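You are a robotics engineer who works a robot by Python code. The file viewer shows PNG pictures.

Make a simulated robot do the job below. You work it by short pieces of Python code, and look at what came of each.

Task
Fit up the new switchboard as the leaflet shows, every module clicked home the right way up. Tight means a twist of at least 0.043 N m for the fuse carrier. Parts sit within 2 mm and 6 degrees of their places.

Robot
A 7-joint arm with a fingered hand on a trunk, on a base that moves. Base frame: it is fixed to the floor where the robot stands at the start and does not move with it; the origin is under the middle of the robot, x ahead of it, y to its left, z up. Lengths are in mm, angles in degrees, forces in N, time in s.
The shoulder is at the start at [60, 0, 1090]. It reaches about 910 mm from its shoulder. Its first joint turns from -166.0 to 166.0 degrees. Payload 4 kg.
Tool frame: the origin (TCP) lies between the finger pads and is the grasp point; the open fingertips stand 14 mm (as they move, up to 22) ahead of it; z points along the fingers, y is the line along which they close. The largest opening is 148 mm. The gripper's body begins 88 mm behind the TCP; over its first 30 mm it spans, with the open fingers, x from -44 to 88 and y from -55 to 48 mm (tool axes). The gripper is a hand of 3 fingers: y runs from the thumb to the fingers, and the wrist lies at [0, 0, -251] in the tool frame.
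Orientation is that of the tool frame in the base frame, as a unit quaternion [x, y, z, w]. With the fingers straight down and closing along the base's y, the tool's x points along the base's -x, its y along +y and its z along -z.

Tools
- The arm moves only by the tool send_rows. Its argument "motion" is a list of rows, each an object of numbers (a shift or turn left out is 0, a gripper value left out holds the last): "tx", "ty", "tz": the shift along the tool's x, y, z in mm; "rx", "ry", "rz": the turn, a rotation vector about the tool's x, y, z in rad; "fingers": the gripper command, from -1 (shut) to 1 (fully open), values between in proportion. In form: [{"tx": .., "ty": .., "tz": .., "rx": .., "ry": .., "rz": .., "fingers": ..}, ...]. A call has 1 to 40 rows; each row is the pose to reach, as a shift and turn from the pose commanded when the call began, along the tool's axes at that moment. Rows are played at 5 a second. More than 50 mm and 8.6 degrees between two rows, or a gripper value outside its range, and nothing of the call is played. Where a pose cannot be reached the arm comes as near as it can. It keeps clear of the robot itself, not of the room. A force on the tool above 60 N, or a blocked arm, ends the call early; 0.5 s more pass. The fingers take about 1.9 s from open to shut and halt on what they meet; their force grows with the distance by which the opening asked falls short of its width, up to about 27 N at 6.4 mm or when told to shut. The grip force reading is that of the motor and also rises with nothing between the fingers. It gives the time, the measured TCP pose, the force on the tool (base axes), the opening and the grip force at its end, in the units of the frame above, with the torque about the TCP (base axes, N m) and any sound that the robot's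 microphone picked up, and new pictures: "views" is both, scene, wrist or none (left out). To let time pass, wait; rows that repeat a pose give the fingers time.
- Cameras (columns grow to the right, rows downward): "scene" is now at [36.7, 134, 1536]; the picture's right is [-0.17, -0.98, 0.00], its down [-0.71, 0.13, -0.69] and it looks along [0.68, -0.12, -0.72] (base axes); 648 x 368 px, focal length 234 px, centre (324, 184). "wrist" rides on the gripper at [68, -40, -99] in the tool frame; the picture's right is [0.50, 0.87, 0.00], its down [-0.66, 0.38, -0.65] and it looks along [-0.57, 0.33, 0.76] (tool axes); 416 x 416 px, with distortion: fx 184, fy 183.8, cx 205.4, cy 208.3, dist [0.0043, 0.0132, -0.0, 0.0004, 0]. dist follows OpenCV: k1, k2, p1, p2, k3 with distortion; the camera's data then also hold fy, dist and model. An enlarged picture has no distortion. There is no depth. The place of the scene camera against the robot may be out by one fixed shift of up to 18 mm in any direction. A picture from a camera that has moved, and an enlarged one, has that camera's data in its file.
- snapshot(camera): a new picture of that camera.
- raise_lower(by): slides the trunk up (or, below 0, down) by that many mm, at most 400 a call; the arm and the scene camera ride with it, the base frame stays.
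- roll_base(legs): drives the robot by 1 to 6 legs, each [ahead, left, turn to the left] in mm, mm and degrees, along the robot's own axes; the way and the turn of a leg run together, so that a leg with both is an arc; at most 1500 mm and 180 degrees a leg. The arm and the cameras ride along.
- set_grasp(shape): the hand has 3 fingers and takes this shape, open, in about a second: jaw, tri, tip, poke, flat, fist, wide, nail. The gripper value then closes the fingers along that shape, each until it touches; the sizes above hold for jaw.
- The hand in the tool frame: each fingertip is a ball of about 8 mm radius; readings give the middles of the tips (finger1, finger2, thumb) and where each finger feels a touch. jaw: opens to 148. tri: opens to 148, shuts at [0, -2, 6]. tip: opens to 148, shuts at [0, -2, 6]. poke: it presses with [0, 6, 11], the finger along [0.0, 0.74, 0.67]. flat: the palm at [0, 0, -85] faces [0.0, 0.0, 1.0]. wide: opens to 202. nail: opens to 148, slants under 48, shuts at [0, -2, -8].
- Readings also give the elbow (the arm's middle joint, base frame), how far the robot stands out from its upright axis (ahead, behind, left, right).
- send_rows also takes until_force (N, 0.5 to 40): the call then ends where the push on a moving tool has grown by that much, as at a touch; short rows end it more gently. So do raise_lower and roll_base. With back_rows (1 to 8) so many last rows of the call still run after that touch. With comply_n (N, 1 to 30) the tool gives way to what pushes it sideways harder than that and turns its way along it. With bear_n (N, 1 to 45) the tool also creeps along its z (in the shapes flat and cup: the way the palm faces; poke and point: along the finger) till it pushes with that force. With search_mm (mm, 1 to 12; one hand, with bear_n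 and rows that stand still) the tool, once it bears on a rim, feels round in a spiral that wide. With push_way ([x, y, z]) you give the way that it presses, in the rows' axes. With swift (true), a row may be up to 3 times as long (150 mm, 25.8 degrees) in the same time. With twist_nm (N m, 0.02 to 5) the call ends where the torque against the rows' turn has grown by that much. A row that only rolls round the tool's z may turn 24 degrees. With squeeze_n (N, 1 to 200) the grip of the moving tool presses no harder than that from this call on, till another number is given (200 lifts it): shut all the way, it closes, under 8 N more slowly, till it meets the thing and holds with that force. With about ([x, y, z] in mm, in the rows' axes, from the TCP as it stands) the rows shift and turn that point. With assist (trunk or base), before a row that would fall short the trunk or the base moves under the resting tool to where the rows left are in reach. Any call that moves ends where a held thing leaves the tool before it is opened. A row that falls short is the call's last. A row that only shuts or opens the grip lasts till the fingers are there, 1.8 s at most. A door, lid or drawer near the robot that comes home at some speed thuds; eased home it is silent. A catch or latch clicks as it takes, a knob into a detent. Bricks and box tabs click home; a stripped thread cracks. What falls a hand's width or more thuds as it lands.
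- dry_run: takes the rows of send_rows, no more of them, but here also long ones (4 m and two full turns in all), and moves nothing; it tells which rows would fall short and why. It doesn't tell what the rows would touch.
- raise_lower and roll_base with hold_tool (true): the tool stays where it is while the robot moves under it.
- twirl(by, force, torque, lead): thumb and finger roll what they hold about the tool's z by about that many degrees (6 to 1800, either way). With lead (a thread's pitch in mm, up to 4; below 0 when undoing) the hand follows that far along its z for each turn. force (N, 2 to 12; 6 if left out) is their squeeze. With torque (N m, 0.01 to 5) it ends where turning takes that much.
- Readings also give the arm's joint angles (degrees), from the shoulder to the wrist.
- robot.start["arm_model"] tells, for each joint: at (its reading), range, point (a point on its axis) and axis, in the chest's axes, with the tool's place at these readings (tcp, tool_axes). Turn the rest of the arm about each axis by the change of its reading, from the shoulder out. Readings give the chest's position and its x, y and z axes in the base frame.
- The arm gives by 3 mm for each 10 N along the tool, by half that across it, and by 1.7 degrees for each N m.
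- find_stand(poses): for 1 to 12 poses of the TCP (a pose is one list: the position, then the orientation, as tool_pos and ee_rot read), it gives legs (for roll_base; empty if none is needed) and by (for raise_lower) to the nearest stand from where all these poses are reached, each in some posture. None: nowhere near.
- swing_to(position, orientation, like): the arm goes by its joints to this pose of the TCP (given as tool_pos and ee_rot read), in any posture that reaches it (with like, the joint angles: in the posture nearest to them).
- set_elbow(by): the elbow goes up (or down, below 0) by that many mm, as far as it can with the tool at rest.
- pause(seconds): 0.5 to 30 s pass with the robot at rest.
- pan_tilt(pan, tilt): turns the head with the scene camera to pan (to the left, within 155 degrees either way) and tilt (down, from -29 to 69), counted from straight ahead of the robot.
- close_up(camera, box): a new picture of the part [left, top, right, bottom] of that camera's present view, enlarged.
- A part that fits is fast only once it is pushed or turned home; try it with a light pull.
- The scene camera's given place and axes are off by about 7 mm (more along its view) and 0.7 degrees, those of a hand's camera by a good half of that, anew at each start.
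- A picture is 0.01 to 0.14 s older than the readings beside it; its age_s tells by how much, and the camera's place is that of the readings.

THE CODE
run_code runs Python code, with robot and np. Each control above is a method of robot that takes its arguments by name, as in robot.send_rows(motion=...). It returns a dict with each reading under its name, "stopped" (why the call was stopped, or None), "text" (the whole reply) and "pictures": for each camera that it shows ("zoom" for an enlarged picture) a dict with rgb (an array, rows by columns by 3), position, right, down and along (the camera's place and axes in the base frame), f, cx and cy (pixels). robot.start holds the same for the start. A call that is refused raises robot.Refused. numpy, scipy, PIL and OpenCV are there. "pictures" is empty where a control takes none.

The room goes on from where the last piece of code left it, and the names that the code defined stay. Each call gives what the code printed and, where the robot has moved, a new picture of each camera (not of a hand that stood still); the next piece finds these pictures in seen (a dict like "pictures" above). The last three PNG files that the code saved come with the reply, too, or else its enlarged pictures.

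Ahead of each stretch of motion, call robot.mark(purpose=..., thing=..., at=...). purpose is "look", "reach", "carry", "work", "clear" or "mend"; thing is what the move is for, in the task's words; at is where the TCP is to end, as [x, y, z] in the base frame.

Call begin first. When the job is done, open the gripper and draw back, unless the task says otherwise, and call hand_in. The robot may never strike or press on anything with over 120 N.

Request:
begin()

```text
The code runs in /workdir/runs/start0.
t: 0.0
tool_pos: [357.3, -209.1, 1144.1]
ee_rot: [0.0, 1.0, 0.001, 0.0]
contact_force: [0.1, 0.7, -1.0]
moment: [0.01, -0.01, -0.01]
grip_width: 148.0
finger_force: 0.2
shape: jaw
fingertips: [[72.3, 41.2, 6.7], [-71.6, 41.2, 5.9], [0.8, -81.8, 6.3]]
joint angles: [35.5, 0.8, 0.2, 101.1, 0.0, 78.1, -125.3]
elbow: [95.4, -23.6, 1424.9]
trunk travel left (down, up): [-525.0, 65.0]
robot x, y, heading: [0.5, -1.1, 0.1]
stands out: [441.0, 285.0, 325.0, 302.0]
chest position: [-0.6, -0.1, 1089.7]
chest axes: [[1.0, 0.0, 0.0], [0.0, 1.0, 0.0], [0.0, 0.0, 1.0]]
head pan, tilt: [-10.0, 46.4]
at 0 s; pictures: scene, wrist
```

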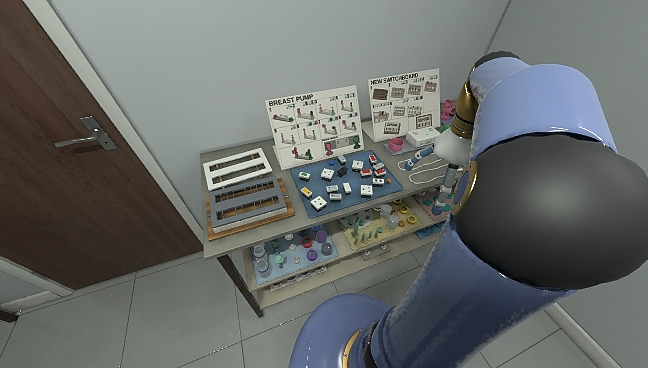

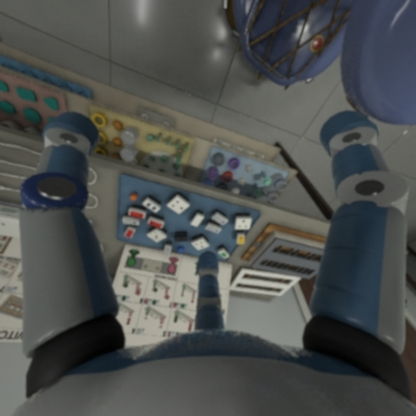

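```python
from PIL import Image
import json
print({k:v for k,v in robot.start.items() if k not in('pictures','text')})
def zoom(cam,box,name):
    r=robot.close_up(camera=cam,box=box)
    p=r['pictures']['zoom']
    Image.fromarray(p['rgb']).save(name)
    print(name,p['rgb'].shape,{k:v for k,v in p.items() if k!='rgb'})
    return p
z1=zoom('scene',[360,60,450,150],'z1.png')
z2=zoom('scene',[285,140,410,225],'z2.png')
z3=zoom('scene',[195,140,305,245],'z3.png')
```

```text
{'stopped': None, 't': 0.0, 'tool_pos': [357.3, -209.1, 1144.1], 'ee_rot': [0.0, 1.0, 0.001, 0.0], 'contact_force': [0.1, 0.7, -1.0], 'moment': [0.01, -0.01, -0.01], 'grip_width': 148.0, 'finger_force': 0.2, 'shape': 'jaw', 'fingertips': [[72.3, 41.2, 6.7], [-71.6, 41.2, 5.9], [0.8, -81.8, 6.3]], 'joint angles': [35.5, 0.8, 0.2, 101.1, 0.0, 78.1, -125.3], 'elbow': [95.4, -23.6, 1424.9], 'trunk travel left (down, up)': [-525.0, 65.0], 'robot x, y, heading': [0.5, -1.1, 0.1], 'stands out': [441.0, 285.0, 325.0, 302.0], 'chest position': [-0.6, -0.1, 1089.7], 'chest axes': [[1.0, 0.0, 0.0], [0.0, 1.0, 0.0], [0.0, 0.0, 1.0]], 'head pan, tilt': [-10.0, 46.4], 'arm_model': {'at': [35.47, 0.77, 0.21, 101.13, 0.0, 78.09, -125.26], 'range': [[-164.0, 164.0], [-84.0, 118.0], [-147.0, 147.0], [2.0, 147.0], [-164.0, 164.0], [-115.0, 115.0], [-172.0, 172.0]], 'point': [[60.0, 0.0, -161.7], [60.0, 0.0, 0.2], [61.1, -0.8, 101.2], [93.5, -23.7, 336.3], [182.3, -86.5, 350.7], [358.0, -210.8, 305.3], [358.0, -210.8, 235.3]], 'axis': [[0.0, 0.0, -1.0], [0.5803, 0.8144, 0.0], [0.011, -0.0078, 0.9999], [0.5772, 0.8166, 0.0001], [0.799, -0.5648, -0.2063], [0.5772, 0.8166, 0.0], [0.0, 0.0, -1.0]], 'slides': [False, False, False, False, False, False, False], 'tcp': [358.1, -210.8, 54.6], 'tool_axes': [[-1.0, 0.0, 0.0], [0.0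, 1.0, 0.0], [0.0, 0.0, -1.0]]}}
z1.png (368, 648, 3) {'position': array([  36.7,  134. , 1536. ]), 'right': array([-0.1729, -0.9849,  0.    ]), 'down': array([-0.7135,  0.1252, -0.6894]), 'along': array([ 0.679 , -0.1192, -0.7244]), 'f': 955.3, 'cx': -7.2, 'cy': 507.0, 'age_s': 0.036}
z2.png (368, 648, 3) {'position': array([  36.7,  134. , 1536. ]), 'right': array([-0.1729, -0.9849,  0.    ]), 'down': array([-0.7135,  0.1252, -0.6894]), 'along': array([ 0.679 , -0.1192, -0.7244]), 'f': 1011.4, 'cx': 222.3, 'cy': 190.5, 'age_s': 0.036}
z3.png (368, 648, 3) {'position': array([  36.7,  134. , 1536. ]), 'right': array([-0.1729, -0.9849,  0.    ]), 'down': array([-0.7135,  0.1252, -0.6894]), 'along': array([ 0.679 , -0.1192, -0.7244]), 'f': 818.8, 'cx': 583.4, 'cy': 154.2, 'age_s': 0.036}
at 0 s; pictures: z1.png, z2.png, z3.png
```

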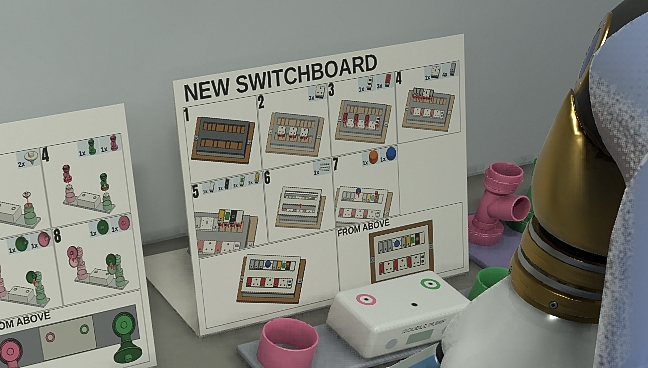

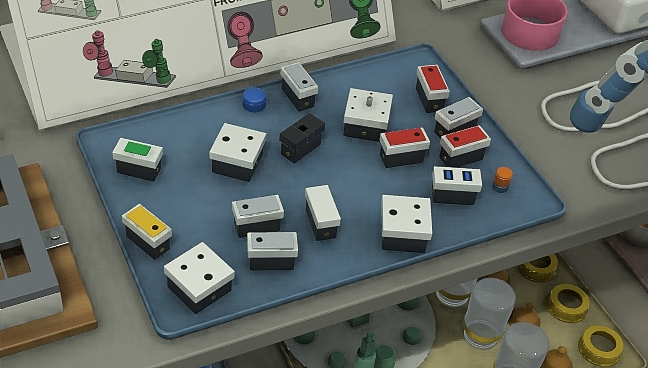

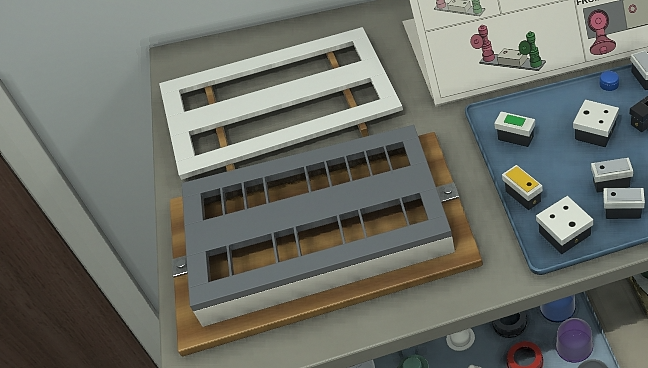

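```python
z1=zoom('scene',[368,78,408,108],'z1.png')
z2=zoom('scene',[402,72,442,102],'z2.png')
z3=zoom('scene',[370,100,425,128],'z3.png')
```

```text
z1.png (368, 648, 3) {'position': array([  36.7,  134. , 1536. ]), 'right': array([-0.1729, -0.9849,  0.    ]), 'down': array([-0.7135,  0.1252, -0.6894]), 'along': array([ 0.679 , -0.1192, -0.7244]), 'f': 2865.8, 'cx': -461.1, 'cy': 1300.3, 'age_s': 0.036}
z2.png (368, 648, 3) {'position': array([  36.7,  134. , 1536. ]), 'right': array([-0.1729, -0.9849,  0.    ]), 'down': array([-0.7135,  0.1252, -0.6894]), 'along': array([ 0.679 , -0.1192, -0.7244]), 'f': 2865.8, 'cx': -878.1, 'cy': 1373.9, 'age_s': 0.036}
z3.png (368, 648, 3) {'position': array([  36.7,  134. , 1536. ]), 'right': array([-0.1729, -0.9849,  0.    ]), 'down': array([-0.7135,  0.1252, -0.6894]), 'along': array([ 0.679 , -0.1192, -0.7244]), 'f': 2752.5, 'cx': -542.0, 'cy': 1008.7, 'age_s': 0.036}
at 0 s; pictures: z1.png, z2.png, z3.png
```

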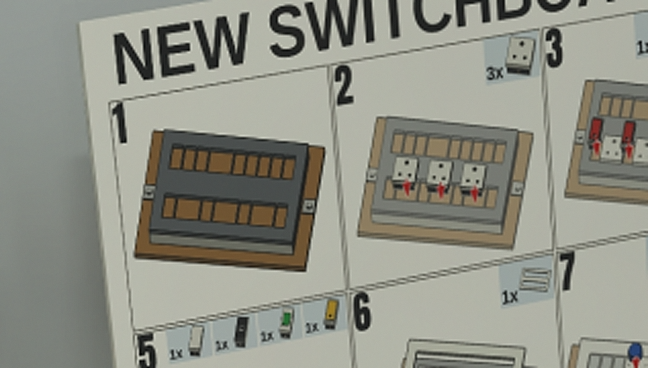

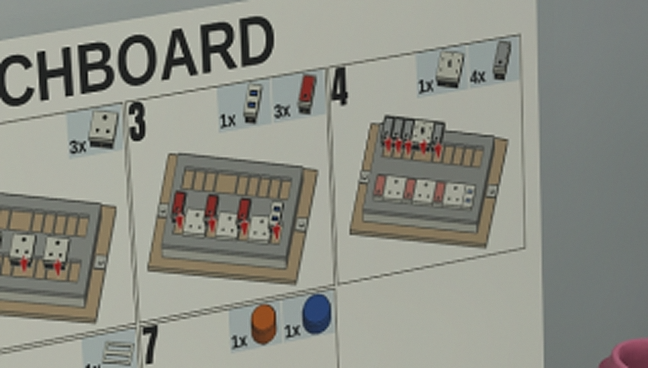

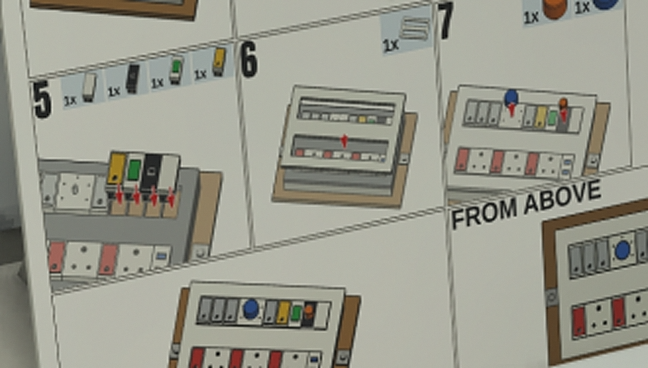

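```python
z1=zoom('scene',[376,116,410,138],'z1.png')
z2=zoom('scene',[406,108,440,130],'z2.png')
z3=zoom('wrist',[100,160,340,310],'z3.png')
print({k:v for k,v in robot.start['pictures']['wrist'].items() if k!='rgb'})
print(robot.start['text'])
```

```text
z1.png (368, 648, 3) {'position': array([  36.7,  134. , 1536. ]), 'right': array([-0.1729, -0.9849,  0.    ]), 'down': array([-0.7135,  0.1252, -0.6894]), 'along': array([ 0.679 , -0.1192, -0.7244]), 'f': 3737.9, 'cx': -780.0, 'cy': 1096.0, 'age_s': 0.036}
z2.png (368, 648, 3) {'position': array([  36.7,  134. , 1536. ]), 'right': array([-0.1729, -0.9849,  0.    ]), 'down': array([-0.7135,  0.1252, -0.6894]), 'along': array([ 0.679 , -0.1192, -0.7244]), 'f': 3737.9, 'cx': -1260.0, 'cy': 1224.0, 'age_s': 0.036}
z3.png (416, 416, 3) {'position': array([ 290. , -249.6, 1243.1]), 'right': array([-5.002e-01,  8.659e-01, -1.000e-04]), 'down': array([0.655 , 0.3784, 0.6541]), 'along': array([ 0.5665,  0.327 , -0.7565]), 'f': 320.6, 'cx': 183.1, 'cy': 161.5, 'age_s': 0.028}
{'position': array([ 290. , -249.6, 1243.1]), 'right': array([-5.002e-01,  8.659e-01, -1.000e-04]), 'down': array([0.655 , 0.3784, 0.6541]), 'along': array([ 0.5665,  0.327 , -0.7565]), 'f': 184.0, 'cx': 205.4, 'cy': 208.3, 'fy': 183.8, 'dist': array([ 0.0043,  0.0132, -0.    ,  0.0004,  0.    ]), 'model': 'radial', 'age_s': 0.028}
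t: 0.0
tool_pos: [357.3, -209.1, 1144.1]
ee_rot: [0.0, 1.0, 0.001, 0.0]
contact_force: [0.1, 0.7, -1.0]
moment: [0.01, -0.01, -0.01]
grip_width: 148.0
finger_force: 0.2
shape: jaw
fingertips: [[72.3, 41.2, 6.7], [-71.6, 41.2, 5.9], [0.8, -81.8, 6.3]]
joint angles: [35.5, 0.8, 0.2, 101.1, 0.0, 78.1, -125.3]
elbow: [95.4, -23.6, 1424.9]
trunk travel left (down, up): [-525.0, 65.0]
robot x, y, heading: [0.5, -1.1, 0.1]
stands out: [441.0, 285.0, 325.0, 302.0]
chest position: [-0.6, -0.1, 1089.7]
chest axes: [[1.0, 0.0, 0.0], [0.0, 1.0, 0.0], [0.0, 0.0, 1.0]]
head pan, tilt: [-10.0, 46.4]
at 0 s; pictures: z1.png, z2.png, z3.png
```

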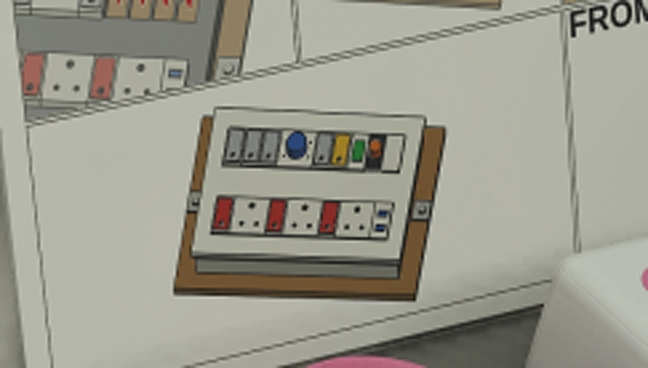

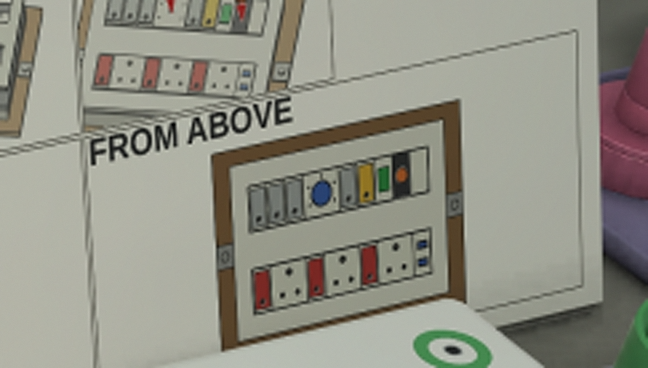

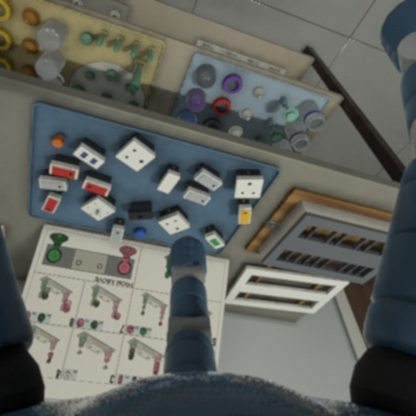

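```python
import cv2
from scipy.spatial.transform import Rotation as Rot
np.set_printoptions(precision=2,suppress=True,linewidth=150)
def ray(p,u,v):
    if 'dist' in p and p.get('dist') is not None:
        K=np.array([[p['f'],0,p['cx']],[0,p.get('fy',p['f']),p['cy']],[0,0,1]])
        x,y=cv2.undistortPoints(np.array([[[u,v]]],float),K,np.array(p['dist']))[0,0]
    else:
        x=(u-p['cx'])/p['f'];y=(v-p['cy'])/p['f']
    d=np.array(p['along'])+x*np.array(p['right'])+y*np.array(p['down'])
    return np.array(p['position'],float),d/np.linalg.norm(d)
def onz(p,u,v,z):
    o,d=ray(p,u,v);return o+d*(z-o[2])/d[2]
def tri(rs):
    A=np.zeros((3,3));b=np.zeros(3)
    for o,d in rs:
        M=np.eye(3)-np.outer(d,d);A+=M;b+=M@o
    x=np.linalg.solve(A,b)
    return x,[round(float(np.linalg.norm(np.cross(x-o,d))),1) for o,d in rs]
def proj(p,X):
    X=np.atleast_2d(X)-p['position']
    z=X@p['along'];x=X@p['right']/z;y=X@p['down']/z
    if 'dist' in p and p.get('dist') is not None:
        k1,k2,p1,p2,k3=p['dist'];r2=x*x+y*y;s=1+k1*r2+k2*r2*r2+k3*r2**3
        x,y=x*s+2*p1*x*y+p2*(r2+2*x*x),y*s+p1*(r2+2*y*y)+2*p2*x*y
    return np.c_[x*p['f']+p['cx'],y*p.get('fy',p['f'])+p['cy']]
S=dict(robot.start['pictures']['scene']); 
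sA=dict(S,f=1011.4,cx=222.3,cy=190.5); sB=dict(S,f=818.8,cx=583.4,cy=154.2)
for n,a,b in [('orange',(503,175),(58,142)),('green',(138,149),(214,240)),('yellow',(148,221),(245,213)),('blue',(254,95),(139,234)),('matFL',(160,337),(279,167)),('matFR',(566,210),(34,102)),('matBR',(430,44),(29,215))]:
    print(n,tri([ray(sA,*a),ray(z3,*b)]))
for n,a,b in [('woodFR',(482,262),(295,188)),('cover BR',(362,28),(225,303)),('cover FR',(402,108),(244,265)),('grey FR',(449,232),(300,209))]:
    print(n,tri([ray(sB,*a),ray(z3,*b)]))
```

```text
orange (array([ 689.54, -268.3 ,  806.21]), [2.6, 2.6])
green (array([753.91,  92.2 , 840.21]), [3.6, 3.6])
yellow (array([650.8 ,  94.15, 843.85]), [6.2, 6.2])
blue (array([844.7 , -42.53, 814.55]), [1.9, 1.9])
matFL (array([545.36,  97.82, 810.54]), [6.1, 6.1])
matFR (array([ 651.17, -326.29,  782.02]), [4.2, 4.2])
matBR (array([ 919.59, -267.45,  798.01]), [0.3, 0.3])
woodFR (array([563.37, 150.41, 820.74]), [4.4, 4.4])
cover BR (array([978.73, 278.53, 837.22]), [1.6, 1.6])
cover FR (array([826.06, 230.26, 818.29]), [2.6, 2.6])
grey FR (array([591.28, 181.16, 840.91]), [6.4, 6.4])
at 0 s; pictures: none, as the robot has not moved
```

```python
def grab(cam,box):
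    return robot.close_up(camera=cam,box=box)['pictures']['zoom']
def ortho(ps,c,ex,ey,w,h,s,z):
    # picture right=ex, picture up=ey, centre c, size w x h mm, s px/mm
    W,H=int(w*s),int(h*s)
    uu,vv=np.meshgrid((np.arange(W)-W/2)/s,(H/2-np.arange(H))/s)
    X=np.array([c[0],c[1],z])+uu[...,None]*np.array([ex[0],ex[1],0])+vv[...,None]*np.array([ey[0],ey[1],0])
    out=np.zeros((H,W,3),np.uint8)
    for p in ps:
        q=proj(p,X.reshape(-1,3)).reshape(H,W,2).astype(np.float32)
        im=cv2.remap(p['rgb'],q[...,0],q[...,1],cv2.INTER_CUBIC)
        hh,ww=p['rgb'].shape[:2]
        m=(q[...,0]>1)&(q[...,0]<ww-2)&(q[...,1]>1)&(q[...,1]<hh-2)&(((X-p['position'])@p['along'])>0)
        out[m]=im[m]
    return out
ps=[S]+[grab('scene',[x,y,x+130,y+74]) for x in (190,310) for y in (130,200)]
im=ortho(ps,(600,50),(0,-1),(1,0),1300,1100,0.9,800).copy()
for x in range(100,1150,100):
    v=int(im.shape[0]/2-(x-600)*0.9);cv2.line(im,(0,v),(im.shape[1],v),(255,255,0),1);cv2.putText(im,str(x),(2,v-2),0,0.5,(255,255,0))
for y in range(-500,700,100):
    u=int(im.shape[1]/2-(y-50)*0.9);cv2.line(im,(u,0),(u,im.shape[0]),(255,255,0),1);cv2.putText(im,str(y),(u+2,12),0,0.5,(255,255,0))
Image.fromarray(im).save('top.png')
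```

```text
at 0 s; pictures: top.png
```

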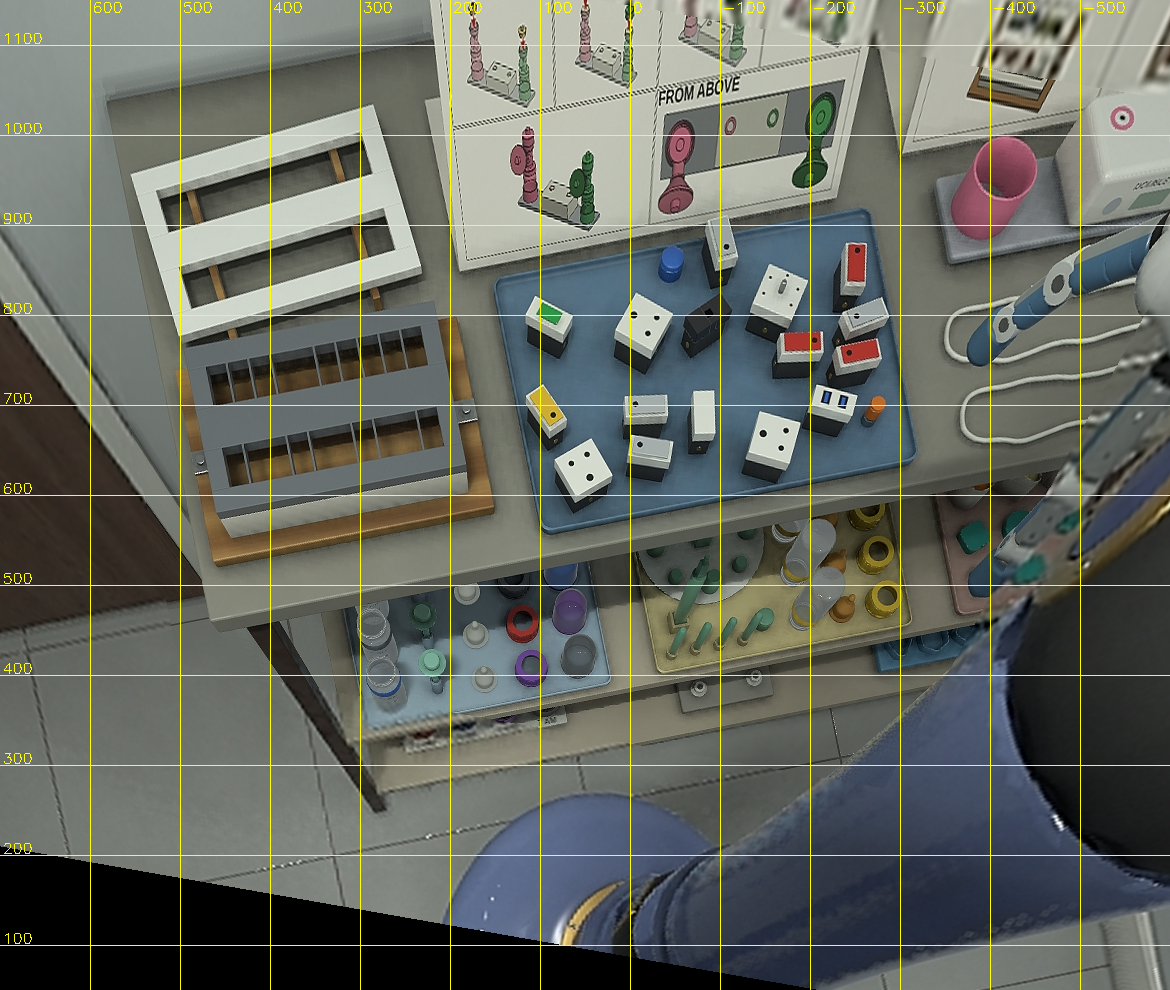

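```python
def Rdown(yaw):
    # tool z down; yaw = direction (deg, base) of tool y (thumb -> fingers)
    a=np.radians(yaw);y=np.array([np.cos(a),np.sin(a),0]);z=np.array([0,0,-1.]);return np.c_[np.cross(y,z),y,z]
def quat(R): return [float(v) for v in Rot.from_matrix(R).as_quat()]
pts=[(600,430,840),(715,450,840),(760,230,840),(830,-240,820),(690,-270,815),(850,-95,820),(715,450,900)]
for yaw in (10,100):
    r=robot.find_stand(poses=[list(p)+quat(Rdown(yaw)) for p in pts]);print(r['text'])
# table edge
p=grab('scene',[195,200,325,274]);Image.fromarray(p['rgb']).save('z1.png');pe1=p
p=grab('scene',[330,160,460,234]);Image.fromarray(p['rgb']).save('z2.png');pe2=p
p=grab('wrist',[200,0,416,130]);Image.fromarray(p['rgb']).save('z3.png');pe3=p
```

```text
legs: [[225.0, 75.0, 0.0]]
by: 0.0
legs: [[225.0, 75.0, 0.0]]
by: 0.0
at 0 s; pictures: scene, wrist, z1.png, z2.png, z3.png
```

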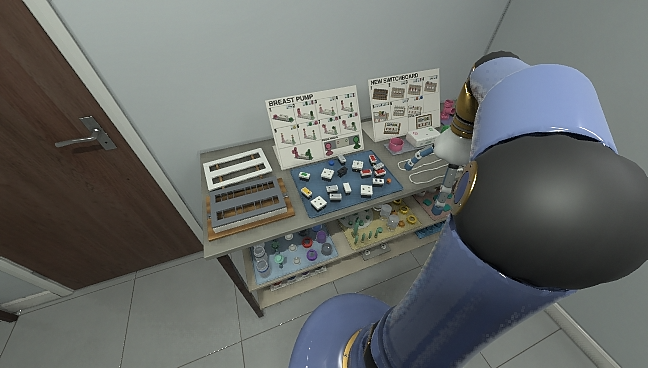

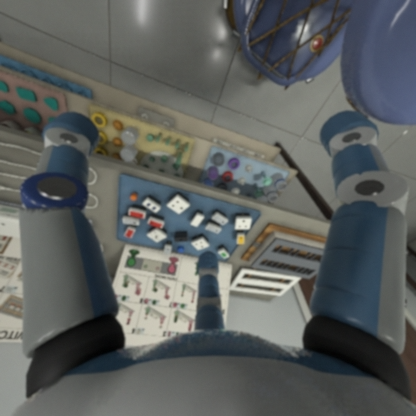

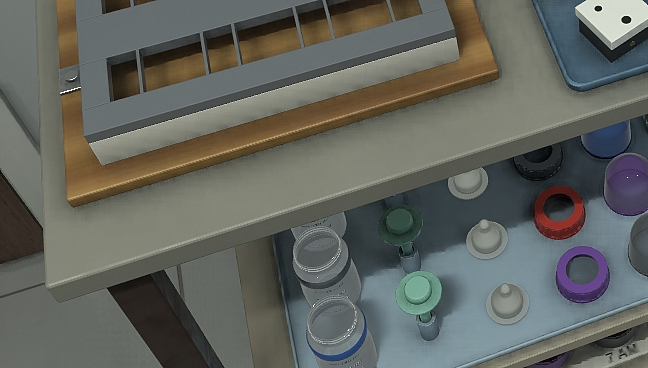

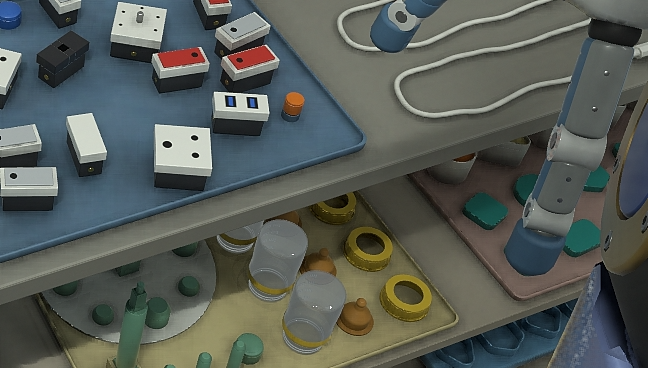

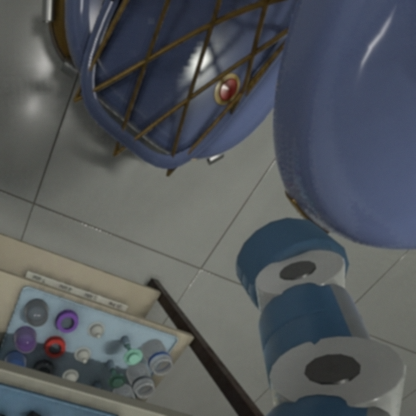

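```python
robot.mark(purpose='reach',thing='stand at the table for the modules and the switchboard',at=[613,-139,1144])
r=robot.roll_base(legs=[[222,-18,10.5]])
print(r['text'])
```

```text
t: 2.4
tool_pos: [612.8, -141.5, 1144.6]
ee_rot: [-0.089, 0.996, 0.0, 0.0]
contact_force: [-0.7, -0.3, 0.3]
moment: [0.0, 0.02, -0.05]
grip_width: 148.0
finger_force: 0.1
shape: jaw
fingertips: [[72.3, 41.2, 6.7], [-71.6, 41.2, 5.9], [0.8, -81.8, 6.3]]
joint angles: [35.5, 0.8, 0.2, 101.1, 0.0, 78.1, -125.2]
elbow: [315.2, -3.6, 1428.7]
trunk travel left (down, up): [-525.0, 65.0]
robot x, y, heading: [224.1, 2.0, 10.3]
stands out: [441.0, 351.0, 324.0, 302.0]
chest position: [222.8, 2.6, 1089.9]
chest axes: [[0.9841, 0.1779, -0.0003], [-0.1779, 0.9841, 0.0], [0.0003, 0.0, 1.0]]
head pan, tilt: [-10.0, 46.4]
at 2 s; pictures: scene, wrist
```

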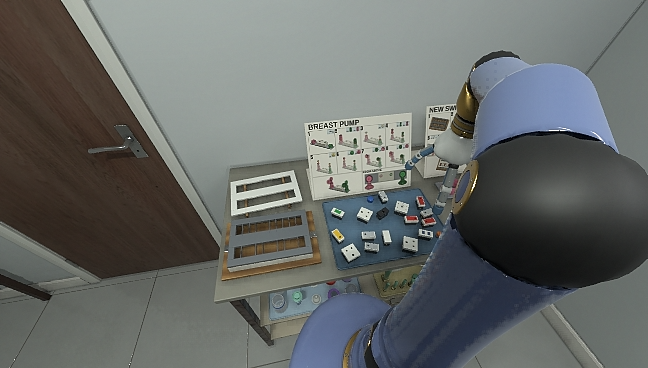

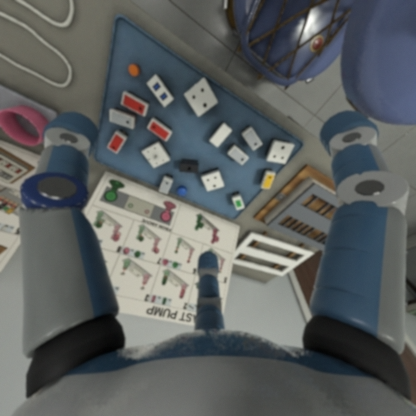

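```python
import pickle
S1=seen['scene'];W1=seen['wrist']
print({k:v for k,v in S1.items() if k!='rgb'})
def save(p,name,k=1):
    im=Image.fromarray(p['rgb'] if isinstance(p,dict) else p)
    if k!=1: im=im.resize((int(im.width*k),int(im.height*k)),Image.BICUBIC)
    im.save(name)
b1=grab('scene',[216,210,324,271]);save(b1,'z1.png',2)
m1=grab('scene',[322,185,430,246]);save(m1,'z2.png',2)
m2=grab('scene',[328,212,436,273]);save(m2,'z3.png',2)
c1=grab('scene',[216,163,324,224])
b1b=grab('scene',[216,225,324,286])
w1=[grab('wrist',[x,y,x+90,y+90]) for x in (95,160,225) for y in (55,125)]
```

```text
{'position': array([ 235.5,  140.5, 1536. ]), 'right': array([ 0.01, -1.  ,  0.  ]), 'down': array([-0.72, -0.  , -0.69]), 'along': array([ 0.69,  0.  , -0.72]), 'f': 233.6, 'cx': 324.0, 'cy': 184.0, 'age_s': 0.028}
at 2 s; pictures: z1.png, z2.png, z3.png
```

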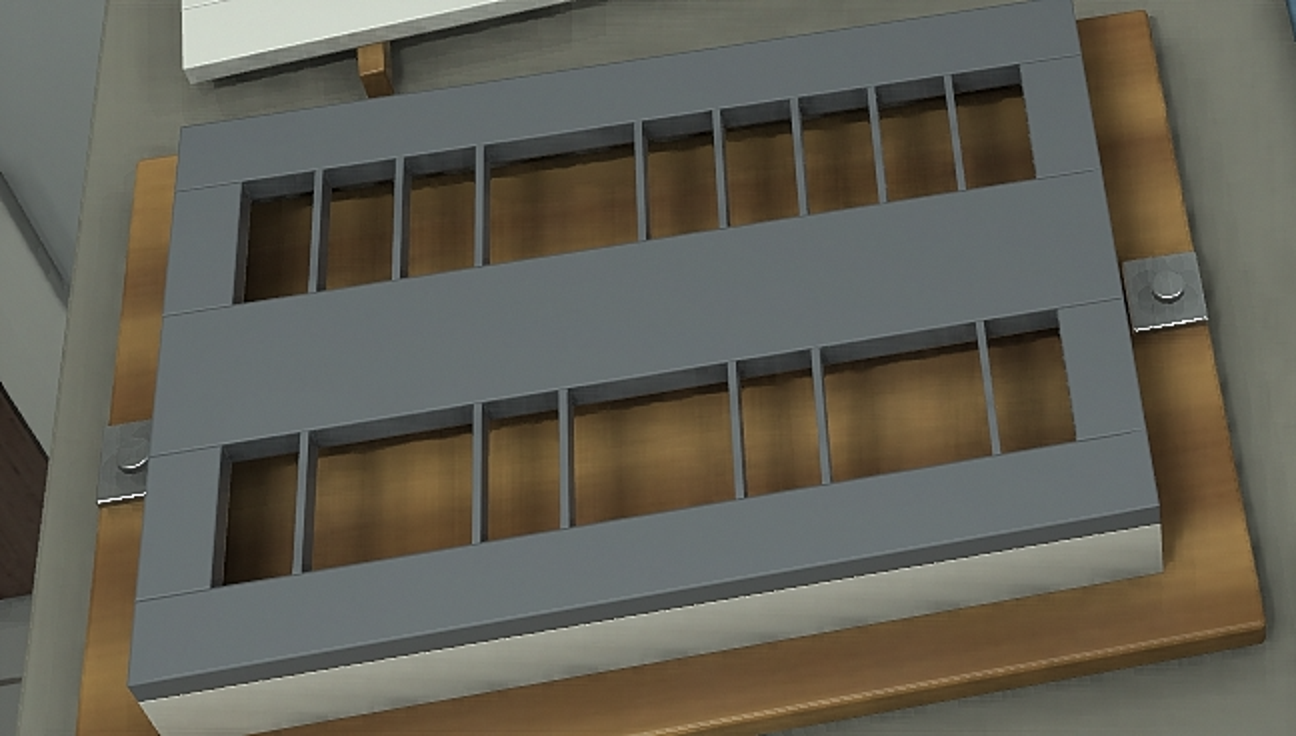

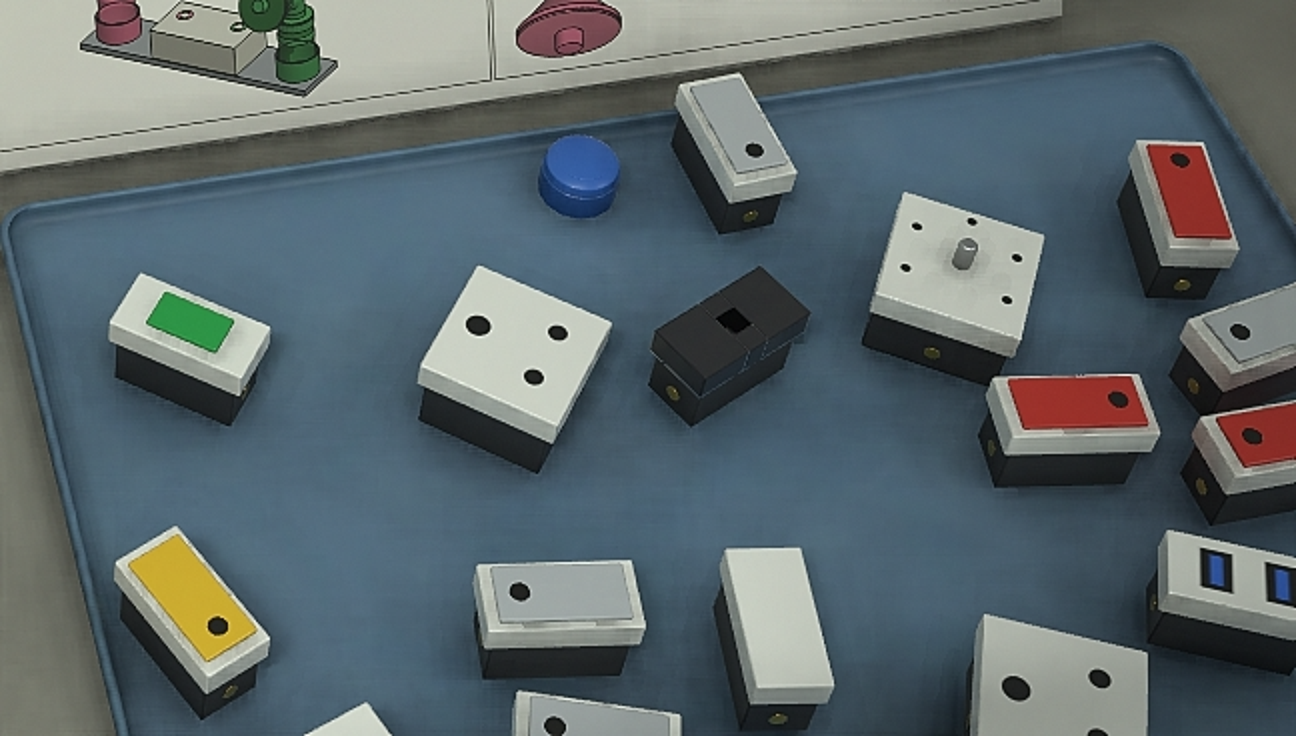

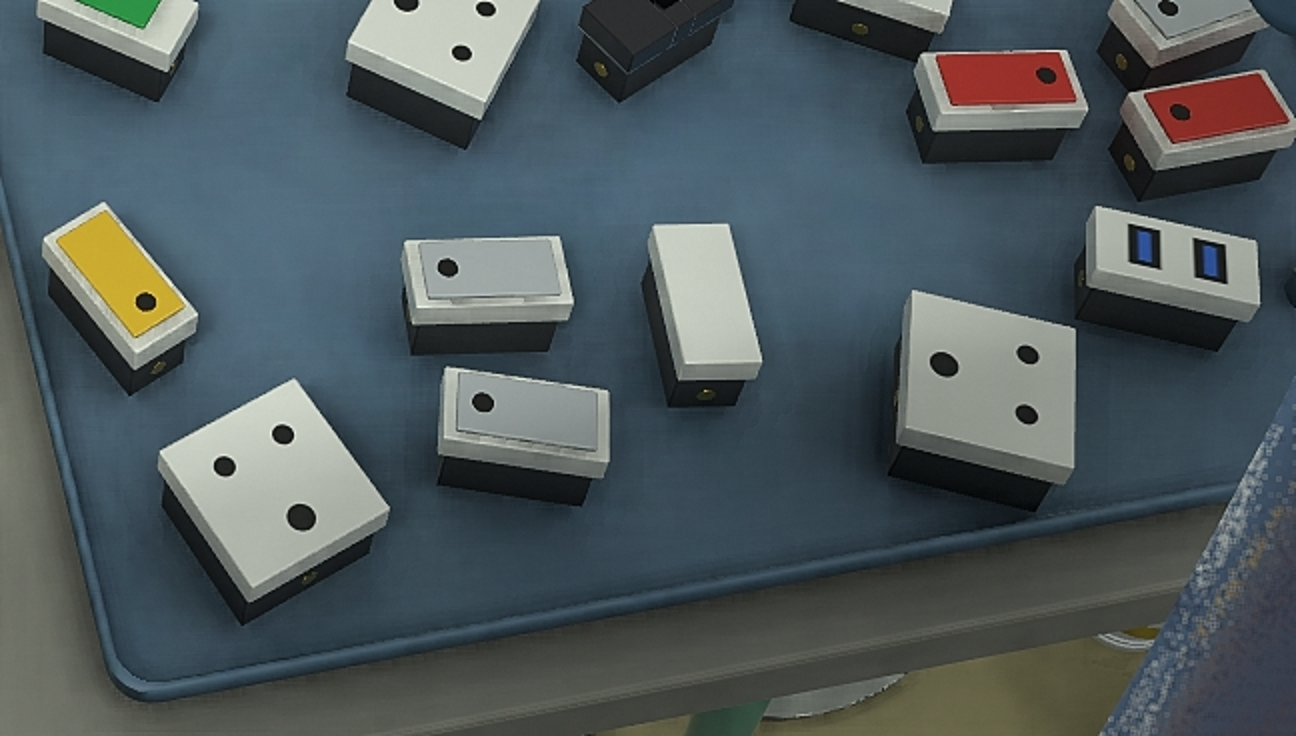

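```python
def up(p,k=2): # camera data for a picture saved k times larger
    return dict(p,f=p['f']*k,cx=(p['cx']+0.5)*k-0.5,cy=(p['cy']+0.5)*k-0.5)
B=up(b1);M1=up(m1);M2=up(m2)
for n,a,b in [('fr near-left',(85,135),(129,686)),('fr near-right',(456,28),(1158,507)),('slot NL',(110,101),(211,588)),('wood NR',(498,72),(1264,624))]:
    print(n,tri([ray(pe1,*a),ray(B,*b)]))
for n,a,b in [('sock a',(154,124),(912,291)),('sock b',(211,127),(1076,327)),('sock c',(212,170),(1074,469)),('sock d',(154,167),(899,428)),('sock bottom d',(158,188),(888,475)),('sock bottom c',(204,191),(1036,511)),('blank FL',(66,117),(652,225)),('blank NR',(106,151),(761,362)),('blank bottom',(80,177),(669,406))]:
    print(n,tri([ray(pe2,*a),ray(M2,*b)]))
for z in (830,840,850):
    a=[onz(B,*q,z) for q in [(129,686),(1158,507),(181,127),(1072,0),(211,588),(1076,440),(221,446),(1058,309),(232,304),(1036,179),(241,183),(1020,65)]]
    print(z,[round(np.linalg.norm(a[i]-a[j]),1) for i,j in [(0,1),(0,2),(4,5),(6,7),(8,9),(10,11),(4,6),(8,10),(4,8)]])
for z in (820,830):
    a=[onz(M2,*q,z) for q in [(912,291),(1076,327),(1074,469),(899,428),(652,225),(728,224),(761,362),(678,363)]]
    print(z,[round(np.linalg.norm(a[i]-a[j]),1) for i,j in [(0,1),(1,2),(2,3),(3,0),(4,5),(5,6),(6,7),(7,4)]])
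save(c1,'z1.png',2)
save(w1[0],'z2.png',2);save(w1[3],'z3.png',2)
```

```text
fr near-left (array([532.96, 430.29, 865.18]), [0.1, 0.1])
fr near-right (array([582.06, 177.43, 864.99]), [0.6, 0.6])
slot NL (array([558.42, 417.01, 865.67]), [0.3, 0.3])
wood NR (array([573.07, 151.03, 816.85]), [0.2, 0.2])
sock a (array([ 649.29, -124.77,  849.67]), [0.2, 0.2])
sock b (array([ 639.81, -169.44,  847.31]), [0.7, 0.7])
sock c (array([ 599.47, -158.62,  842.35]), [0.1, 0.1])
sock d (array([ 612.89, -115.41,  839.43]), [0.2, 0.2])
sock bottom d (array([ 615.37, -121.82,  808.59]), [1.2, 1.2])
sock bottom c (array([ 601.36, -156.75,  814.7 ]), [0.0, 0.0])
blank FL (array([672.66, -57.04, 845.99]), [0.1, 0.1])
blank NR (array([626.51, -78.38, 850.56]), [0.1, 0.1])
blank bottom (array([632.31, -60.87, 815.78]), [0.2, 0.2])
830 [np.float64(270.3), np.float64(177.9), np.float64(232.2), np.float64(233.1), np.float64(232.5), np.float64(233.1), np.float64(42.4), np.float64(42.0), np.float64(88.1)]
840 [np.float64(266.5), np.float64(175.4), np.float64(228.9), np.float64(229.8), np.float64(229.2), np.float64(229.8), np.float64(41.8), np.float64(41.4), np.float64(86.8)]
850 [np.float64(262.7), np.float64(172.9), np.float64(225.6), np.float64(226.5), np.float64(225.9), np.float64(226.5), np.float64(41.2), np.float64(40.8), np.float64(85.6)]
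820 [np.float64(46.0), np.float64(46.2), np.float64(47.3), np.float64(45.9), np.float64(22.6), np.float64(45.7), np.float64(23.7), np.float64(45.7)]
830 [np.float64(45.3), np.float64(45.5), np.float64(46.6), np.float64(45.2), np.float64(22.3), np.float64(45.0), np.float64(23.4), np.float64(45.0)]
at 2 s; pictures: z1.png, z2.png, z3.png
```

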